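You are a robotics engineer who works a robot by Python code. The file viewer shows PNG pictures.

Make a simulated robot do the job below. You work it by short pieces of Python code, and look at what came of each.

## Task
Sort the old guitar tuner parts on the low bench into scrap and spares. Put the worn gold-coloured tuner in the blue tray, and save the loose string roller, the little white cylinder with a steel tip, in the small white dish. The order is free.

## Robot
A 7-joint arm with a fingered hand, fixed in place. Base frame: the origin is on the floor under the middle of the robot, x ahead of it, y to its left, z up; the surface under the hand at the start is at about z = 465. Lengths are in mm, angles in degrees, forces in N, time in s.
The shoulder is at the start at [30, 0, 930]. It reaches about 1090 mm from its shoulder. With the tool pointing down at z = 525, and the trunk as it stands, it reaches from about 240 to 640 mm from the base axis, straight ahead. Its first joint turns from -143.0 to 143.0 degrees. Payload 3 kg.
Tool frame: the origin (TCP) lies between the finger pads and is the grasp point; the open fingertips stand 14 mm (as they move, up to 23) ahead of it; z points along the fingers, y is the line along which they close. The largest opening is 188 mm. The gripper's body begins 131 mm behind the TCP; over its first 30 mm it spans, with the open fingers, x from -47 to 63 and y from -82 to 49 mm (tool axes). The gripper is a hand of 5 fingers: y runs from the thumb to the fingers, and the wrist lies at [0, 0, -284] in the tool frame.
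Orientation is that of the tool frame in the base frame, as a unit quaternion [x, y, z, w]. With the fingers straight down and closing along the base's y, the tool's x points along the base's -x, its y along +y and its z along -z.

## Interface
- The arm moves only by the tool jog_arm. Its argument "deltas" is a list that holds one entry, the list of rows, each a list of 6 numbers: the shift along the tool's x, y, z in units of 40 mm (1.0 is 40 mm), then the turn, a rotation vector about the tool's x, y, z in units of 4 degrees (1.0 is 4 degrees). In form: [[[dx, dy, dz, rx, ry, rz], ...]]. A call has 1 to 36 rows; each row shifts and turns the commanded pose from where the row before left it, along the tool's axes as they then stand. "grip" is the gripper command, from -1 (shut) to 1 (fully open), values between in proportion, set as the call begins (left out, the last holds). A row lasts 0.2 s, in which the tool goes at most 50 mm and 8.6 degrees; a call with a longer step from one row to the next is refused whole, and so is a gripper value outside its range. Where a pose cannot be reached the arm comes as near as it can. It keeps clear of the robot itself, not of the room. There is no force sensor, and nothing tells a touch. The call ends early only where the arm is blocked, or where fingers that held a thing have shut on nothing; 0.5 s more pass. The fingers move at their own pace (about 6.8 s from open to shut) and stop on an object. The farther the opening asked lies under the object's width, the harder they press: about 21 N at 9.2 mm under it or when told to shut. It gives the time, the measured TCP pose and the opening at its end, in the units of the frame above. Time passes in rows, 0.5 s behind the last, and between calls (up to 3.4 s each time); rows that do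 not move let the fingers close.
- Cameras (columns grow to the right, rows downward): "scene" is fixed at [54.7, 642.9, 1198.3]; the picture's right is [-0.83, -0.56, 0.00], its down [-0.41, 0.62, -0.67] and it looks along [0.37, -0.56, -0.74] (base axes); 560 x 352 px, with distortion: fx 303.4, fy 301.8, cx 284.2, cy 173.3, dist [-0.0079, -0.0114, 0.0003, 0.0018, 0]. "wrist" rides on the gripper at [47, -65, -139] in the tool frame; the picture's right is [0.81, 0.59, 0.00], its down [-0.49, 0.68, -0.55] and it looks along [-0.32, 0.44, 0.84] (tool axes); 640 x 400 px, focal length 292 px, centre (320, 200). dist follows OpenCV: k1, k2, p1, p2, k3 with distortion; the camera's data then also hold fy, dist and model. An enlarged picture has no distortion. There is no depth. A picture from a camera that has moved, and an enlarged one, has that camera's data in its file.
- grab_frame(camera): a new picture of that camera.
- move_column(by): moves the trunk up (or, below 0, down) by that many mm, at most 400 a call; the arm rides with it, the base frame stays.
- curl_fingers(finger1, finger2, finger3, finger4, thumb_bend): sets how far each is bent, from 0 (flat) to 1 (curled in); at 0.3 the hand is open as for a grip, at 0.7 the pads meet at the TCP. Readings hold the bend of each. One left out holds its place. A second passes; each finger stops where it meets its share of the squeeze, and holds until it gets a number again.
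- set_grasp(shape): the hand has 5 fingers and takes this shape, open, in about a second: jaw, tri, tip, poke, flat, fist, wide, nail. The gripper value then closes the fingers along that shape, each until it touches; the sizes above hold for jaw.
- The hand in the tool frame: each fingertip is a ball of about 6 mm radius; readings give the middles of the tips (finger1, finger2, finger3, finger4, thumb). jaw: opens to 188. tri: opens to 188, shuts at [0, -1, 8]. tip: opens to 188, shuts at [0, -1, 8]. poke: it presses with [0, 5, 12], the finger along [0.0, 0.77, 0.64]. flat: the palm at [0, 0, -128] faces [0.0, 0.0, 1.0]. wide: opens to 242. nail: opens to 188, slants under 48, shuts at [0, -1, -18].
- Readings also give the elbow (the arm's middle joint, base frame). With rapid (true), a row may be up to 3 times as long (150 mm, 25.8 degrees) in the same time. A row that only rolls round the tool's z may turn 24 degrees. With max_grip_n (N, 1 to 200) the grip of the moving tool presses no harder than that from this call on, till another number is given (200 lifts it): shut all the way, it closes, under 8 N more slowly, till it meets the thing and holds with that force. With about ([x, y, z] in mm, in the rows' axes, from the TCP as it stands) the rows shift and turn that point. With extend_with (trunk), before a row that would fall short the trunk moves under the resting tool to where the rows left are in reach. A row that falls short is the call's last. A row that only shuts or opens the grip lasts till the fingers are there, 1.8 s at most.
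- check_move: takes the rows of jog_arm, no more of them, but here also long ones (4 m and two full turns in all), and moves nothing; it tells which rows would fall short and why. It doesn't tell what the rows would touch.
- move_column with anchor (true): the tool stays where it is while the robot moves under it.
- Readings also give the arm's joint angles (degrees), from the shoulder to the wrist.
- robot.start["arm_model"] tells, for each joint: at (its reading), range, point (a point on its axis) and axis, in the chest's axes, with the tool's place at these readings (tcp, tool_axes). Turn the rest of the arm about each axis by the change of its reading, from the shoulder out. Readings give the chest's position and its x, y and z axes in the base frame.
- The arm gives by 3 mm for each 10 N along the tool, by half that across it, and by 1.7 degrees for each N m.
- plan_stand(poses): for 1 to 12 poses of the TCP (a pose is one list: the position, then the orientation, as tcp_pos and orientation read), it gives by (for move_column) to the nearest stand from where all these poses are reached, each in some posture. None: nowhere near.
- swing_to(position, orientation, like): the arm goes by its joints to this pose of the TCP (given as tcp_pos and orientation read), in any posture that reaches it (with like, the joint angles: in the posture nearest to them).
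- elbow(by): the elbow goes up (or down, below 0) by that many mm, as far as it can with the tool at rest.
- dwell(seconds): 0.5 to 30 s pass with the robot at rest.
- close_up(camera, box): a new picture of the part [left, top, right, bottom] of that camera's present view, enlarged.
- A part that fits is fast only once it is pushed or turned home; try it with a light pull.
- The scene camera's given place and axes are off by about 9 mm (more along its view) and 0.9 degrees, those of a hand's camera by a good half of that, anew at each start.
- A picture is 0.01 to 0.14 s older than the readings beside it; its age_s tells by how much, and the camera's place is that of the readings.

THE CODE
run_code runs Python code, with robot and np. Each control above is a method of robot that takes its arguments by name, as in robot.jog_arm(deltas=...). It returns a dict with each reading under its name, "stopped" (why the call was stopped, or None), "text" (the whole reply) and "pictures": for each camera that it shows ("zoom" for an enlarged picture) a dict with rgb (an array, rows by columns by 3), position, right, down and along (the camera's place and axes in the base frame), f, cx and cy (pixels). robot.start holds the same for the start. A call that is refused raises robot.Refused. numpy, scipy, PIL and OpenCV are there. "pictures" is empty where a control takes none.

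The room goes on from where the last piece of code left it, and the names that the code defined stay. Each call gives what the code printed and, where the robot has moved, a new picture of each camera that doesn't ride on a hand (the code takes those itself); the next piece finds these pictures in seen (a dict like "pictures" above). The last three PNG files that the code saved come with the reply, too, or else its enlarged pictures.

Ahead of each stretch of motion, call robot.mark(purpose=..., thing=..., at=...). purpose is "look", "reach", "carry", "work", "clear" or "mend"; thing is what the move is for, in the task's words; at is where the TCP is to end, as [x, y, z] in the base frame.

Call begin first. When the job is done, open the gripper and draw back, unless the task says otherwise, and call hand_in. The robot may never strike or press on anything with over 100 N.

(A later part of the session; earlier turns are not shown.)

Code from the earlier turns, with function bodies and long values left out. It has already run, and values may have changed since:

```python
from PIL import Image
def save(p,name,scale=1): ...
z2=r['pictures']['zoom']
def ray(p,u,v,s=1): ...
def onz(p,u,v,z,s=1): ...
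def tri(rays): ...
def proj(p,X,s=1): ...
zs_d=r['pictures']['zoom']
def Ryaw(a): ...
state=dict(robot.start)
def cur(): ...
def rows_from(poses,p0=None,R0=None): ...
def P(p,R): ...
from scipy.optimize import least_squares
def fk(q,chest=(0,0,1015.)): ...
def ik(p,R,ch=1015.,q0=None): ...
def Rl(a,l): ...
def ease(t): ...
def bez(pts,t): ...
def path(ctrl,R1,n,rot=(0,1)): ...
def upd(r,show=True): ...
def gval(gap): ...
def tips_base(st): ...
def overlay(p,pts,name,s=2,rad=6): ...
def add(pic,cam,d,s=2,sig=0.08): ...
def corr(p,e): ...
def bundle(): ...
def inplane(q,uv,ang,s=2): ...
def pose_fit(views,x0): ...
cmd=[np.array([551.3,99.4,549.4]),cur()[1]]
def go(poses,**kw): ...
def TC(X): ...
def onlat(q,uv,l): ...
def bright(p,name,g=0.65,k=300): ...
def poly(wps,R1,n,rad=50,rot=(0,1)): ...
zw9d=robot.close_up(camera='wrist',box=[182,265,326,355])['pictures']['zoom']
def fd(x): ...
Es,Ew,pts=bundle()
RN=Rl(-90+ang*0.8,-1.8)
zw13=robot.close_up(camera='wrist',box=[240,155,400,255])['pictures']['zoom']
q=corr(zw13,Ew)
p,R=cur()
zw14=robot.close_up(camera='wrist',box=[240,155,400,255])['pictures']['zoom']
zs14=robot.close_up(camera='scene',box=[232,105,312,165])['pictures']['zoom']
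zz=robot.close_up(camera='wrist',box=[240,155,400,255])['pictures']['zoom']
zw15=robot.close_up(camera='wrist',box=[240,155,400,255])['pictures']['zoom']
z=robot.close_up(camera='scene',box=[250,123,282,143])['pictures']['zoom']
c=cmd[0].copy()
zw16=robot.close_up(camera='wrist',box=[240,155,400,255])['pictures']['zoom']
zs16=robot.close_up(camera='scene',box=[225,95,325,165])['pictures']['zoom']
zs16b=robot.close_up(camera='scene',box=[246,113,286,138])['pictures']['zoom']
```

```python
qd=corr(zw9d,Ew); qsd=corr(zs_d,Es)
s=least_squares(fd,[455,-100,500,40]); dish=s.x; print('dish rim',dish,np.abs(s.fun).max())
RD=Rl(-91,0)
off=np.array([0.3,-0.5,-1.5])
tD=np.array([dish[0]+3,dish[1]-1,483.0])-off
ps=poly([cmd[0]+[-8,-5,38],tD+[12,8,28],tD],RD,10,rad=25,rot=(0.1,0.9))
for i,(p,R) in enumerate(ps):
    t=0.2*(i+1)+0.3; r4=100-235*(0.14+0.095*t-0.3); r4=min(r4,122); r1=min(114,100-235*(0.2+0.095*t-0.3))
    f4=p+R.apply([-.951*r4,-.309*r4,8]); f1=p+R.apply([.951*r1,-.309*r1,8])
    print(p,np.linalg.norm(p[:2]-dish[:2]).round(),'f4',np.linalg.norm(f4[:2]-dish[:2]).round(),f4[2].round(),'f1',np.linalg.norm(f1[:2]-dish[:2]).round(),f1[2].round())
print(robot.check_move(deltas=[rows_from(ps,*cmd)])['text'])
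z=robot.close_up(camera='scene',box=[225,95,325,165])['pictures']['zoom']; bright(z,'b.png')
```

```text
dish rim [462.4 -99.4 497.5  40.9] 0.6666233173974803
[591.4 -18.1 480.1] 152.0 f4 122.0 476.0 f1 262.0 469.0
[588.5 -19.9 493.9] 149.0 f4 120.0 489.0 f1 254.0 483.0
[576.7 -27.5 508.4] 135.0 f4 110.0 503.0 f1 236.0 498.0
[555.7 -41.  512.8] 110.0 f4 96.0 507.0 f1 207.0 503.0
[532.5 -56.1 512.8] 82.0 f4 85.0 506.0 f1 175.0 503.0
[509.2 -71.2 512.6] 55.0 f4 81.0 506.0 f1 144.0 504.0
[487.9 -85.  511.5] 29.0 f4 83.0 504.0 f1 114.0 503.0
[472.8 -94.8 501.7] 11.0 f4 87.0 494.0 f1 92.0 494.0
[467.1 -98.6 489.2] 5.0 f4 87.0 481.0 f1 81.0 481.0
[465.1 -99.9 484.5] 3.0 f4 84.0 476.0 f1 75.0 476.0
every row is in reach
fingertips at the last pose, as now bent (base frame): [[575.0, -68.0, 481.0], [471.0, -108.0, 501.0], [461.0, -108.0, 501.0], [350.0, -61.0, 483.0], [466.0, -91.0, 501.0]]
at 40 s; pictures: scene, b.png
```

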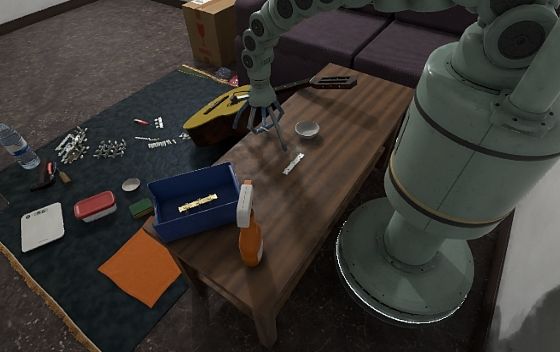

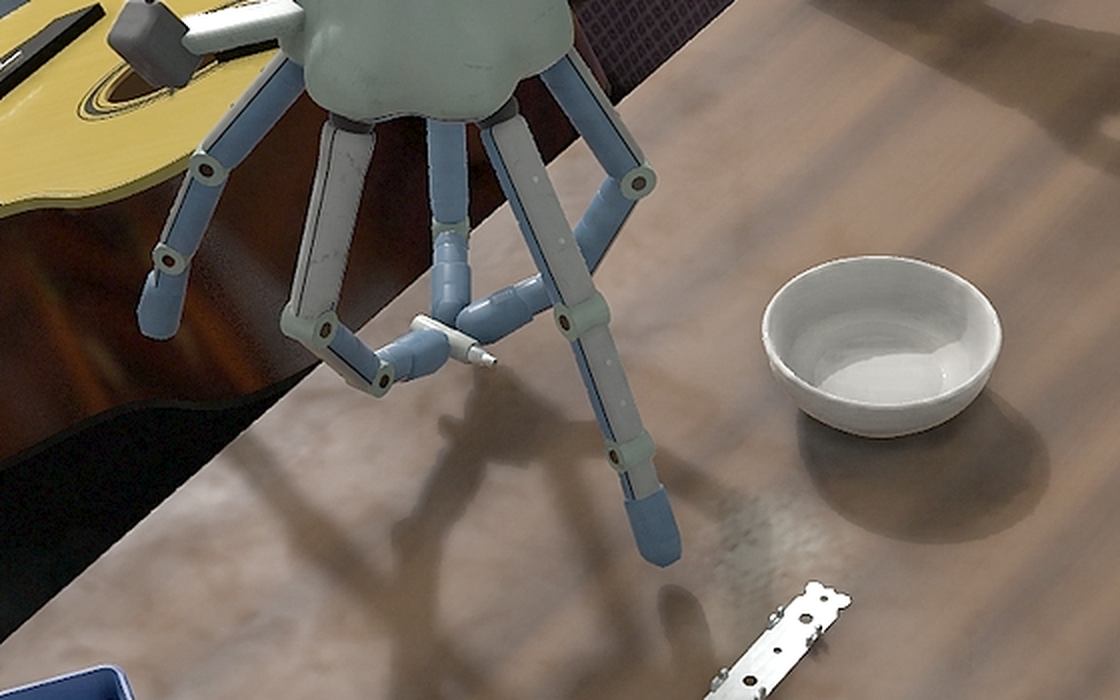

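```python
robot.mark(purpose='carry',thing='loose string roller',at=[465.4,-100.4,483])
r=go(ps); st17=dict(state)
zw17=robot.close_up(camera='wrist',box=[176,115,464,295])['pictures']['zoom']; save(zw17,'a.png',2)
zs17=robot.close_up(camera='scene',box=[270,98,346,150])['pictures']['zoom']; bright(zs17,'b.png')
```

```text
time: 42.1
tcp_pos: [465.9, -99.4, 481.6]
orientation: [1.0, -0.009, -0.002, -0.003]
finger_gap: 6.9
shape: nail
bend: [0.2, 0.73, 0.73, 0.2, 0.57]
fingertips: [[108.9, -35.1, 1.7], [5.5, 7.0, -18.9], [-5.2, 6.2, -19.4], [-108.8, -35.2, 2.3], [0.5, -9.9, -18.9]]
joint angles: [-3.6, 27.7, 14.8, 19.6, -9.9, 6.0, 74.7]
elbow: [413.8, -86.2, 997.6]
joints allow a turn about the tool's z of: [120.0, -250.0]
trunk travel left (down, up): [-8.0, 482.0]
chest position: [0.0, -0.2, 984.1]
chest axes: [[1.0, 0.0, 0.0], [0.0, 1.0, 0.0], [0.0, 0.0, 1.0]]
err [ 0.8  0.5 -2.9] [ 0.3  0.2 -0. ]
at 42 s; pictures: scene, a.png, b.png
```

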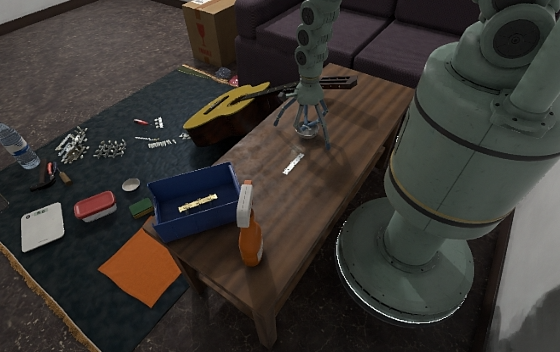

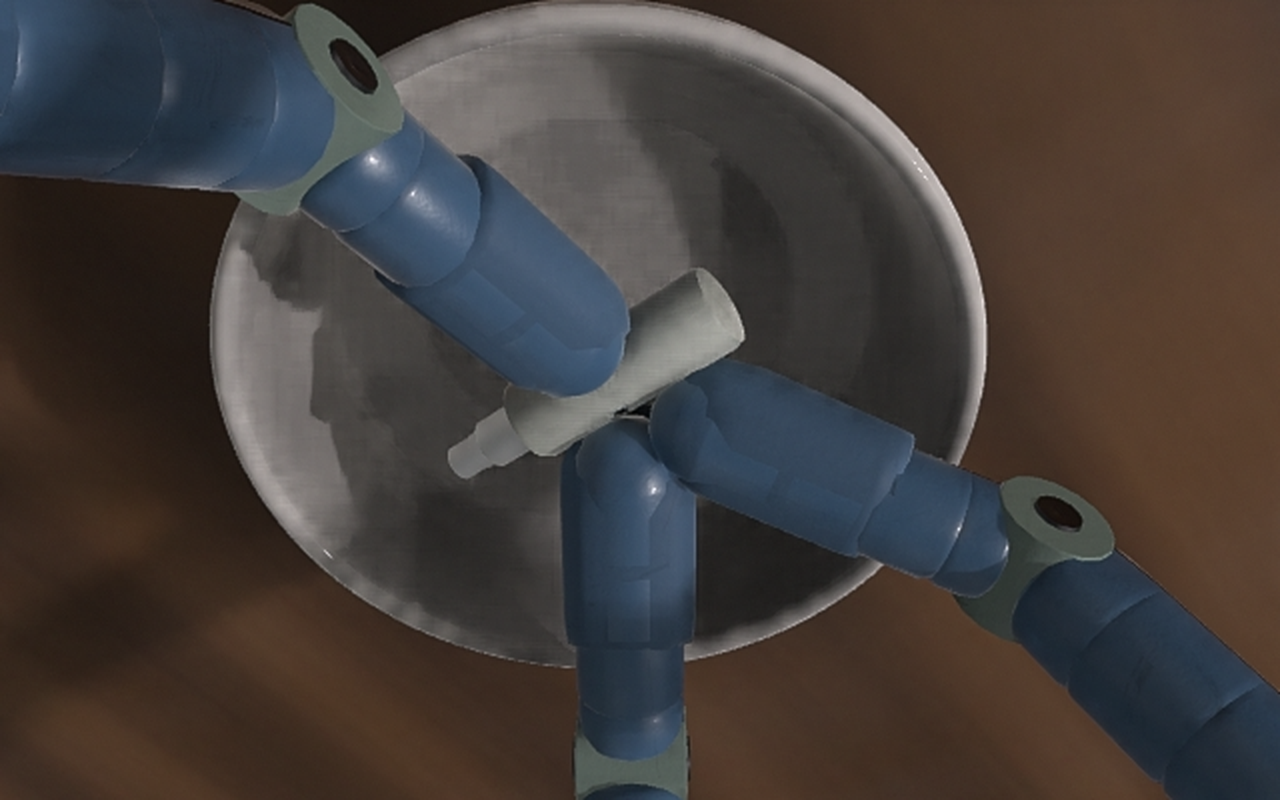

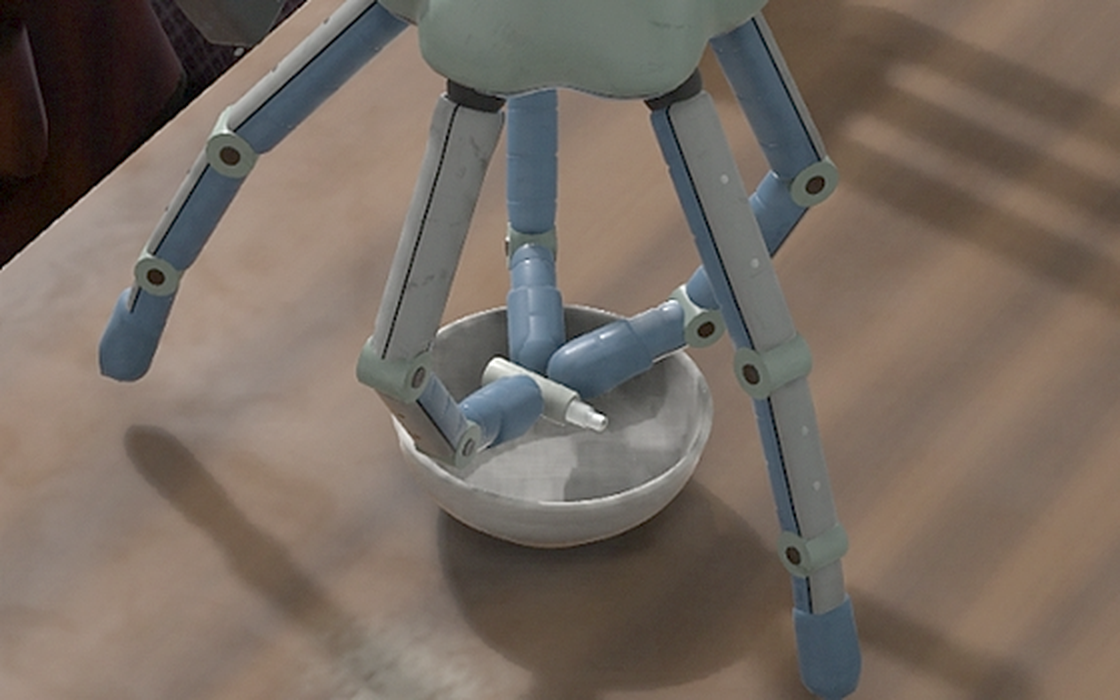

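```python
robot.mark(purpose='clear',thing='loose string roller',at=[465.9,-99.4,481.6])
r=go([(cmd[0].copy(),RD)],grip=gval(17)); st18=dict(state)
zw18=robot.close_up(camera='wrist',box=[176,100,464,280])['pictures']['zoom']; save(zw18,'a.png',2)
zs18=robot.close_up(camera='scene',box=[270,98,346,150])['pictures']['zoom']; bright(zs18,'b.png')
```

```text
time: 43.6
tcp_pos: [465.9, -99.6, 481.5]
orientation: [1.0, -0.009, -0.002, -0.003]
finger_gap: 17.0
shape: nail
bend: [0.0, 0.72, 0.72, 0.0, 0.55]
fingertips: [[137.5, -45.4, -17.5], [8.3, 12.2, -19.2], [-8.5, 12.0, -18.9], [-138.1, -45.2, -18.3], [-0.3, -14.3, -18.3]]
joint angles: [-3.6, 27.7, 14.9, 19.7, -10.1, 6.0, 74.8]
elbow: [417.1, -86.5, 994.4]
joints allow a turn about the tool's z of: [120.0, -250.0]
trunk travel left (down, up): [-8.0, 482.0]
chest position: [0.0, -0.2, 984.1]
chest axes: [[1.0, 0.0, 0.0], [0.0, 1.0, 0.0], [0.0, 0.0, 1.0]]
err [ 0.8  0.3 -3. ] [ 0.3  0.2 -0. ]
at 44 s; pictures: scene, a.png, b.png
```

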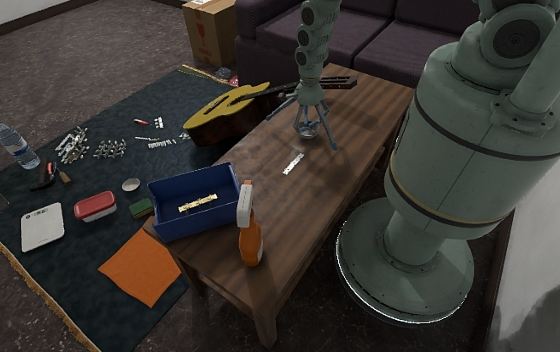

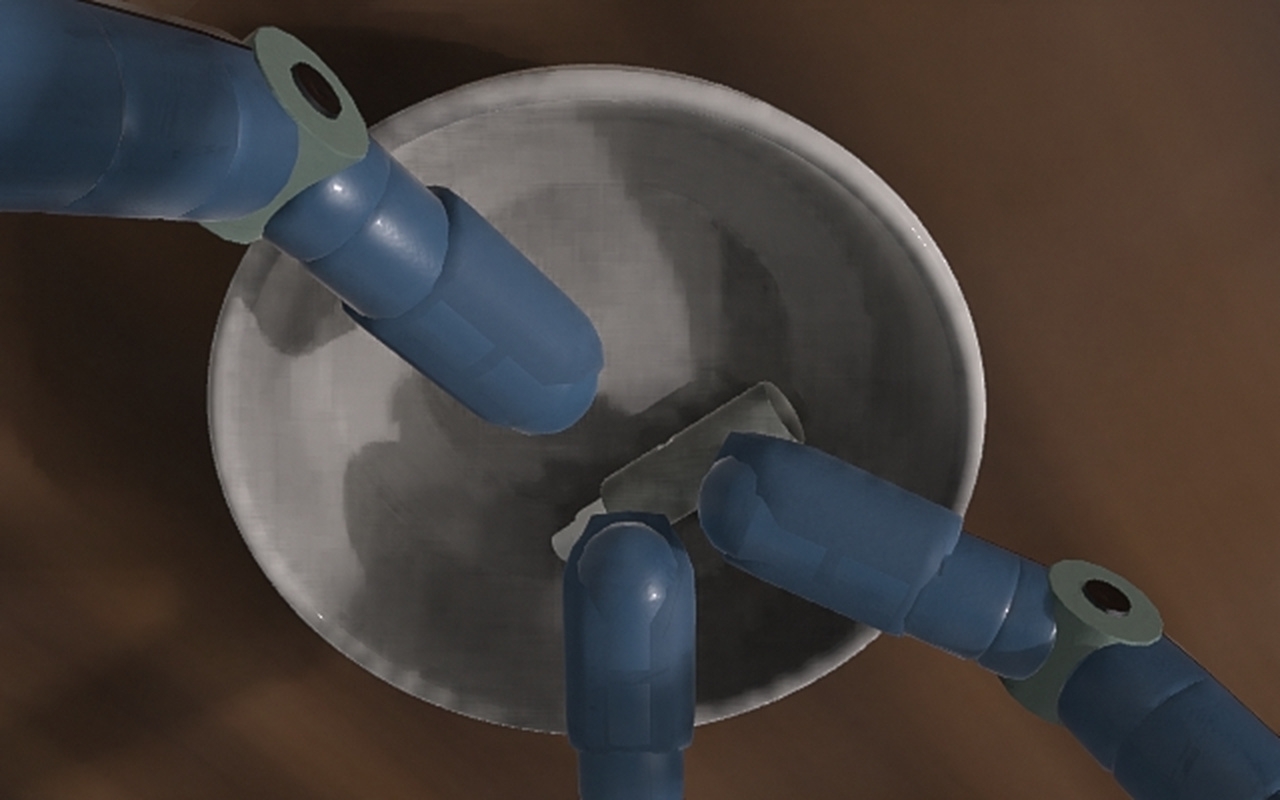

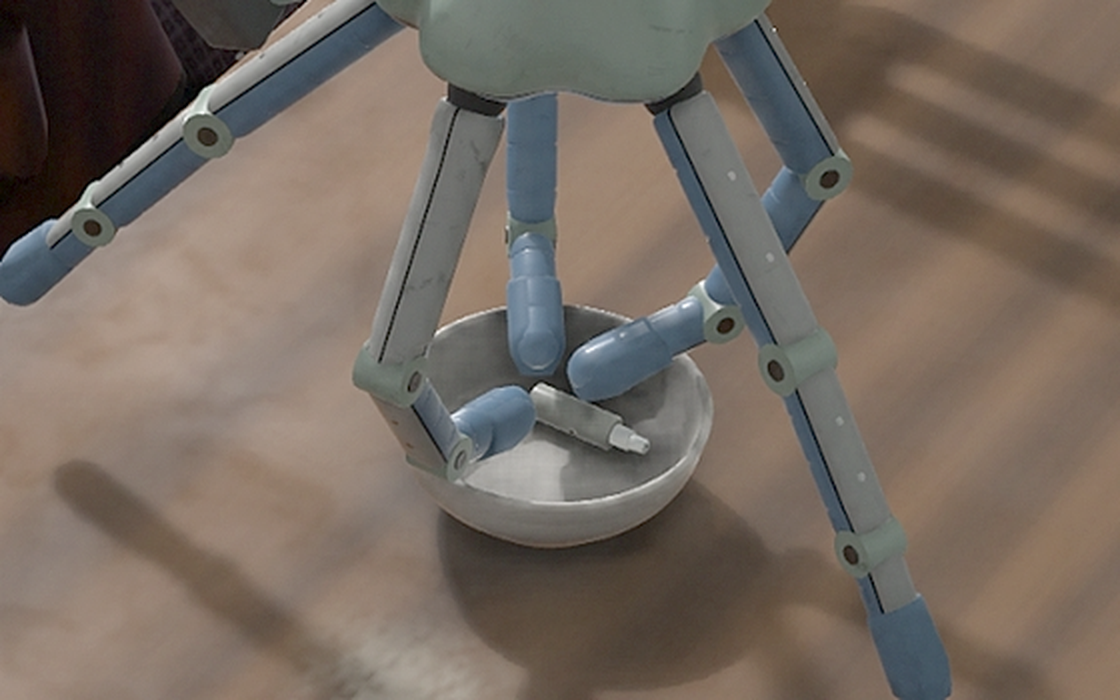

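```python
c=cmd[0].copy()
robot.mark(purpose='clear',thing='loose string roller',at=[465,-100,660])
r=go([(c+[0,0,dz],RD) for dz in (8,26,50,72)])
r=go([(c+[0,0,dz],RD) for dz in (88,110,135,157,172,178)],grip=1)
zf=robot.close_up(camera='scene',box=[120,50,420,290])['pictures']['zoom']
Image.fromarray(np.vstack([z2['rgb'],zf['rgb']])).resize((1120,1400),Image.LANCZOS).save('a.png')
z=robot.close_up(camera='scene',box=[285,114,330,146])['pictures']['zoom']; bright(z,'b.png',0.8,280)
z=robot.close_up(camera='scene',box=[135,150,275,275])['pictures']['zoom']; bright(z,'c.png',0.8,280)
```

```text
time: 44.8
tcp_pos: [465.1, -100.7, 554.1]
orientation: [1.0, -0.009, 0.003, -0.002]
finger_gap: 17.0
shape: nail
bend: [0.0, 0.72, 0.72, 0.0, 0.55]
fingertips: [[138.2, -45.1, -18.3], [8.3, 12.2, -19.2], [-8.5, 12.0, -18.9], [-139.0, -44.8, -19.2], [-0.3, -14.3, -18.3]]
joint angles: [3.0, 23.1, 11.3, 22.9, -24.0, 6.3, 89.5]
elbow: [402.2, -100.8, 1066.0]
joints allow a turn about the tool's z of: [110.0, -260.0]
trunk travel left (down, up): [-8.0, 482.0]
chest position: [-0.1, -0.2, 984.1]
chest axes: [[1.0, 0.0, 0.0001], [0.0, 1.0, 0.0001], [-0.0001, -0.0001, 1.0]]
err [-0.  -0.8 -2.4] [ 0.2 -0.3 -0. ]
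time: 46.5
tcp_pos: [465.7, -101.1, 659.6]
orientation: [1.0, -0.009, 0.001, -0.002]
finger_gap: 158.4
shape: nail
bend: [0.0, 0.34, 0.34, 0.0, 0.37]
fingertips: [[138.2, -45.1, -18.3], [53.2, 74.4, 8.7], [-52.8, 73.3, 8.0], [-139.0, -44.8, -19.2], [0.2, -91.4, 8.3]]
joint angles: [6.1, 17.4, 9.5, 24.7, -23.4, 9.8, 90.4]
elbow: [373.5, -105.1, 1162.7]
joints allow a turn about the tool's z of: [110.0, -270.0]
trunk travel left (down, up): [-8.0, 482.0]
chest position: [0.1, -0.2, 984.1]
chest axes: [[1.0, 0.0, -0.0001], [0.0, 1.0, 0.0], [0.0001, 0.0, 1.0]]
err [ 0.6 -1.2 -2.9] [ 0.2 -0.1 -0. ]
at 47 s; pictures: scene, a.png, b.png, c.png
```

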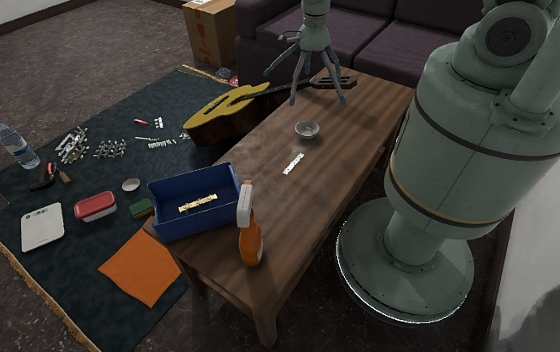

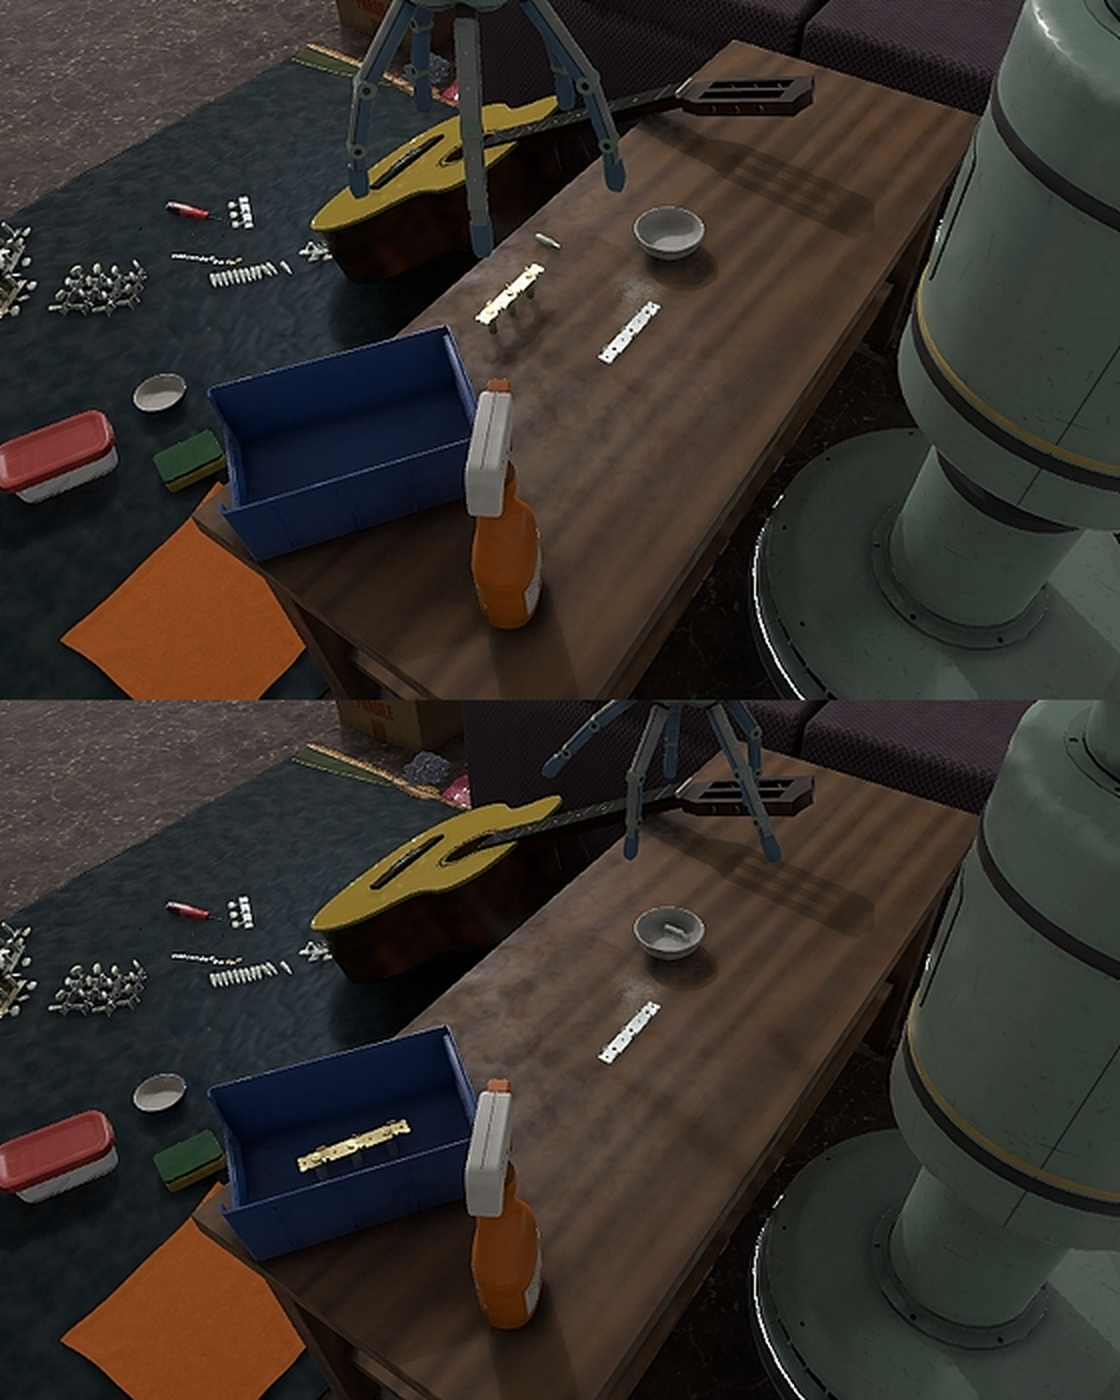

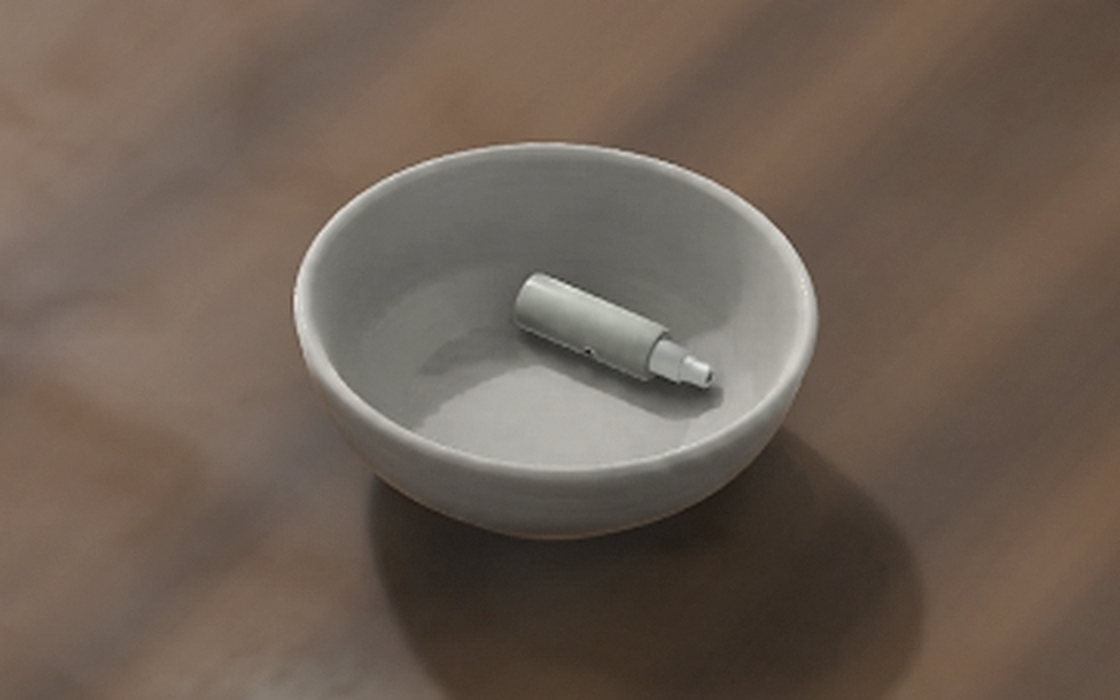

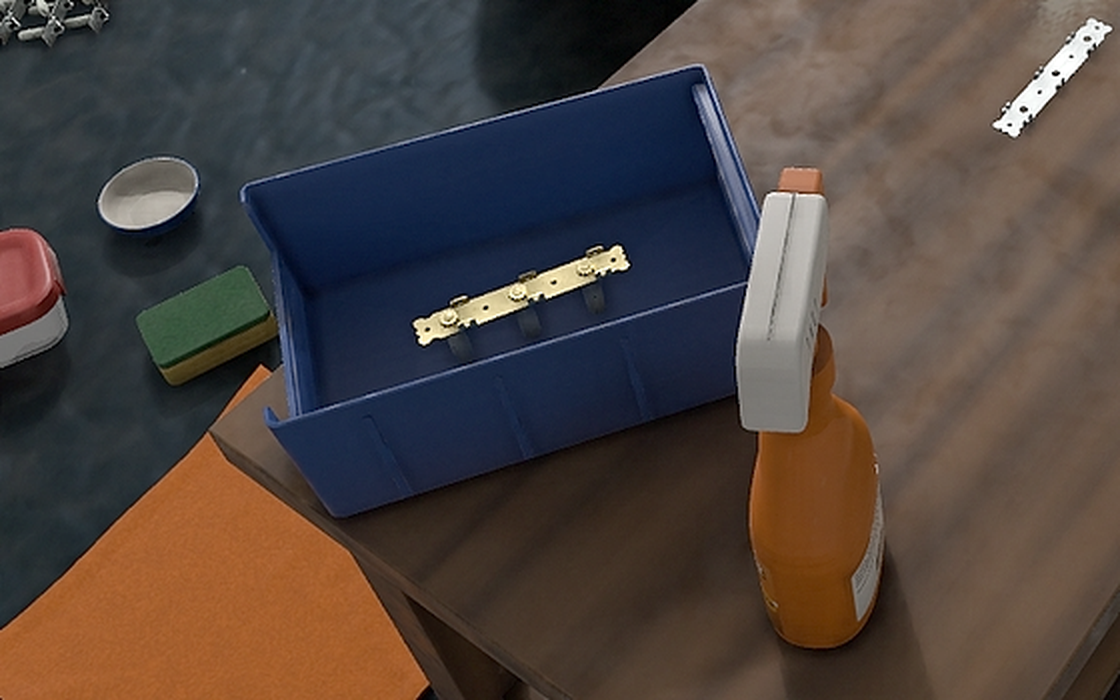

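Request:
hand_in()

```text
Handed in.
```

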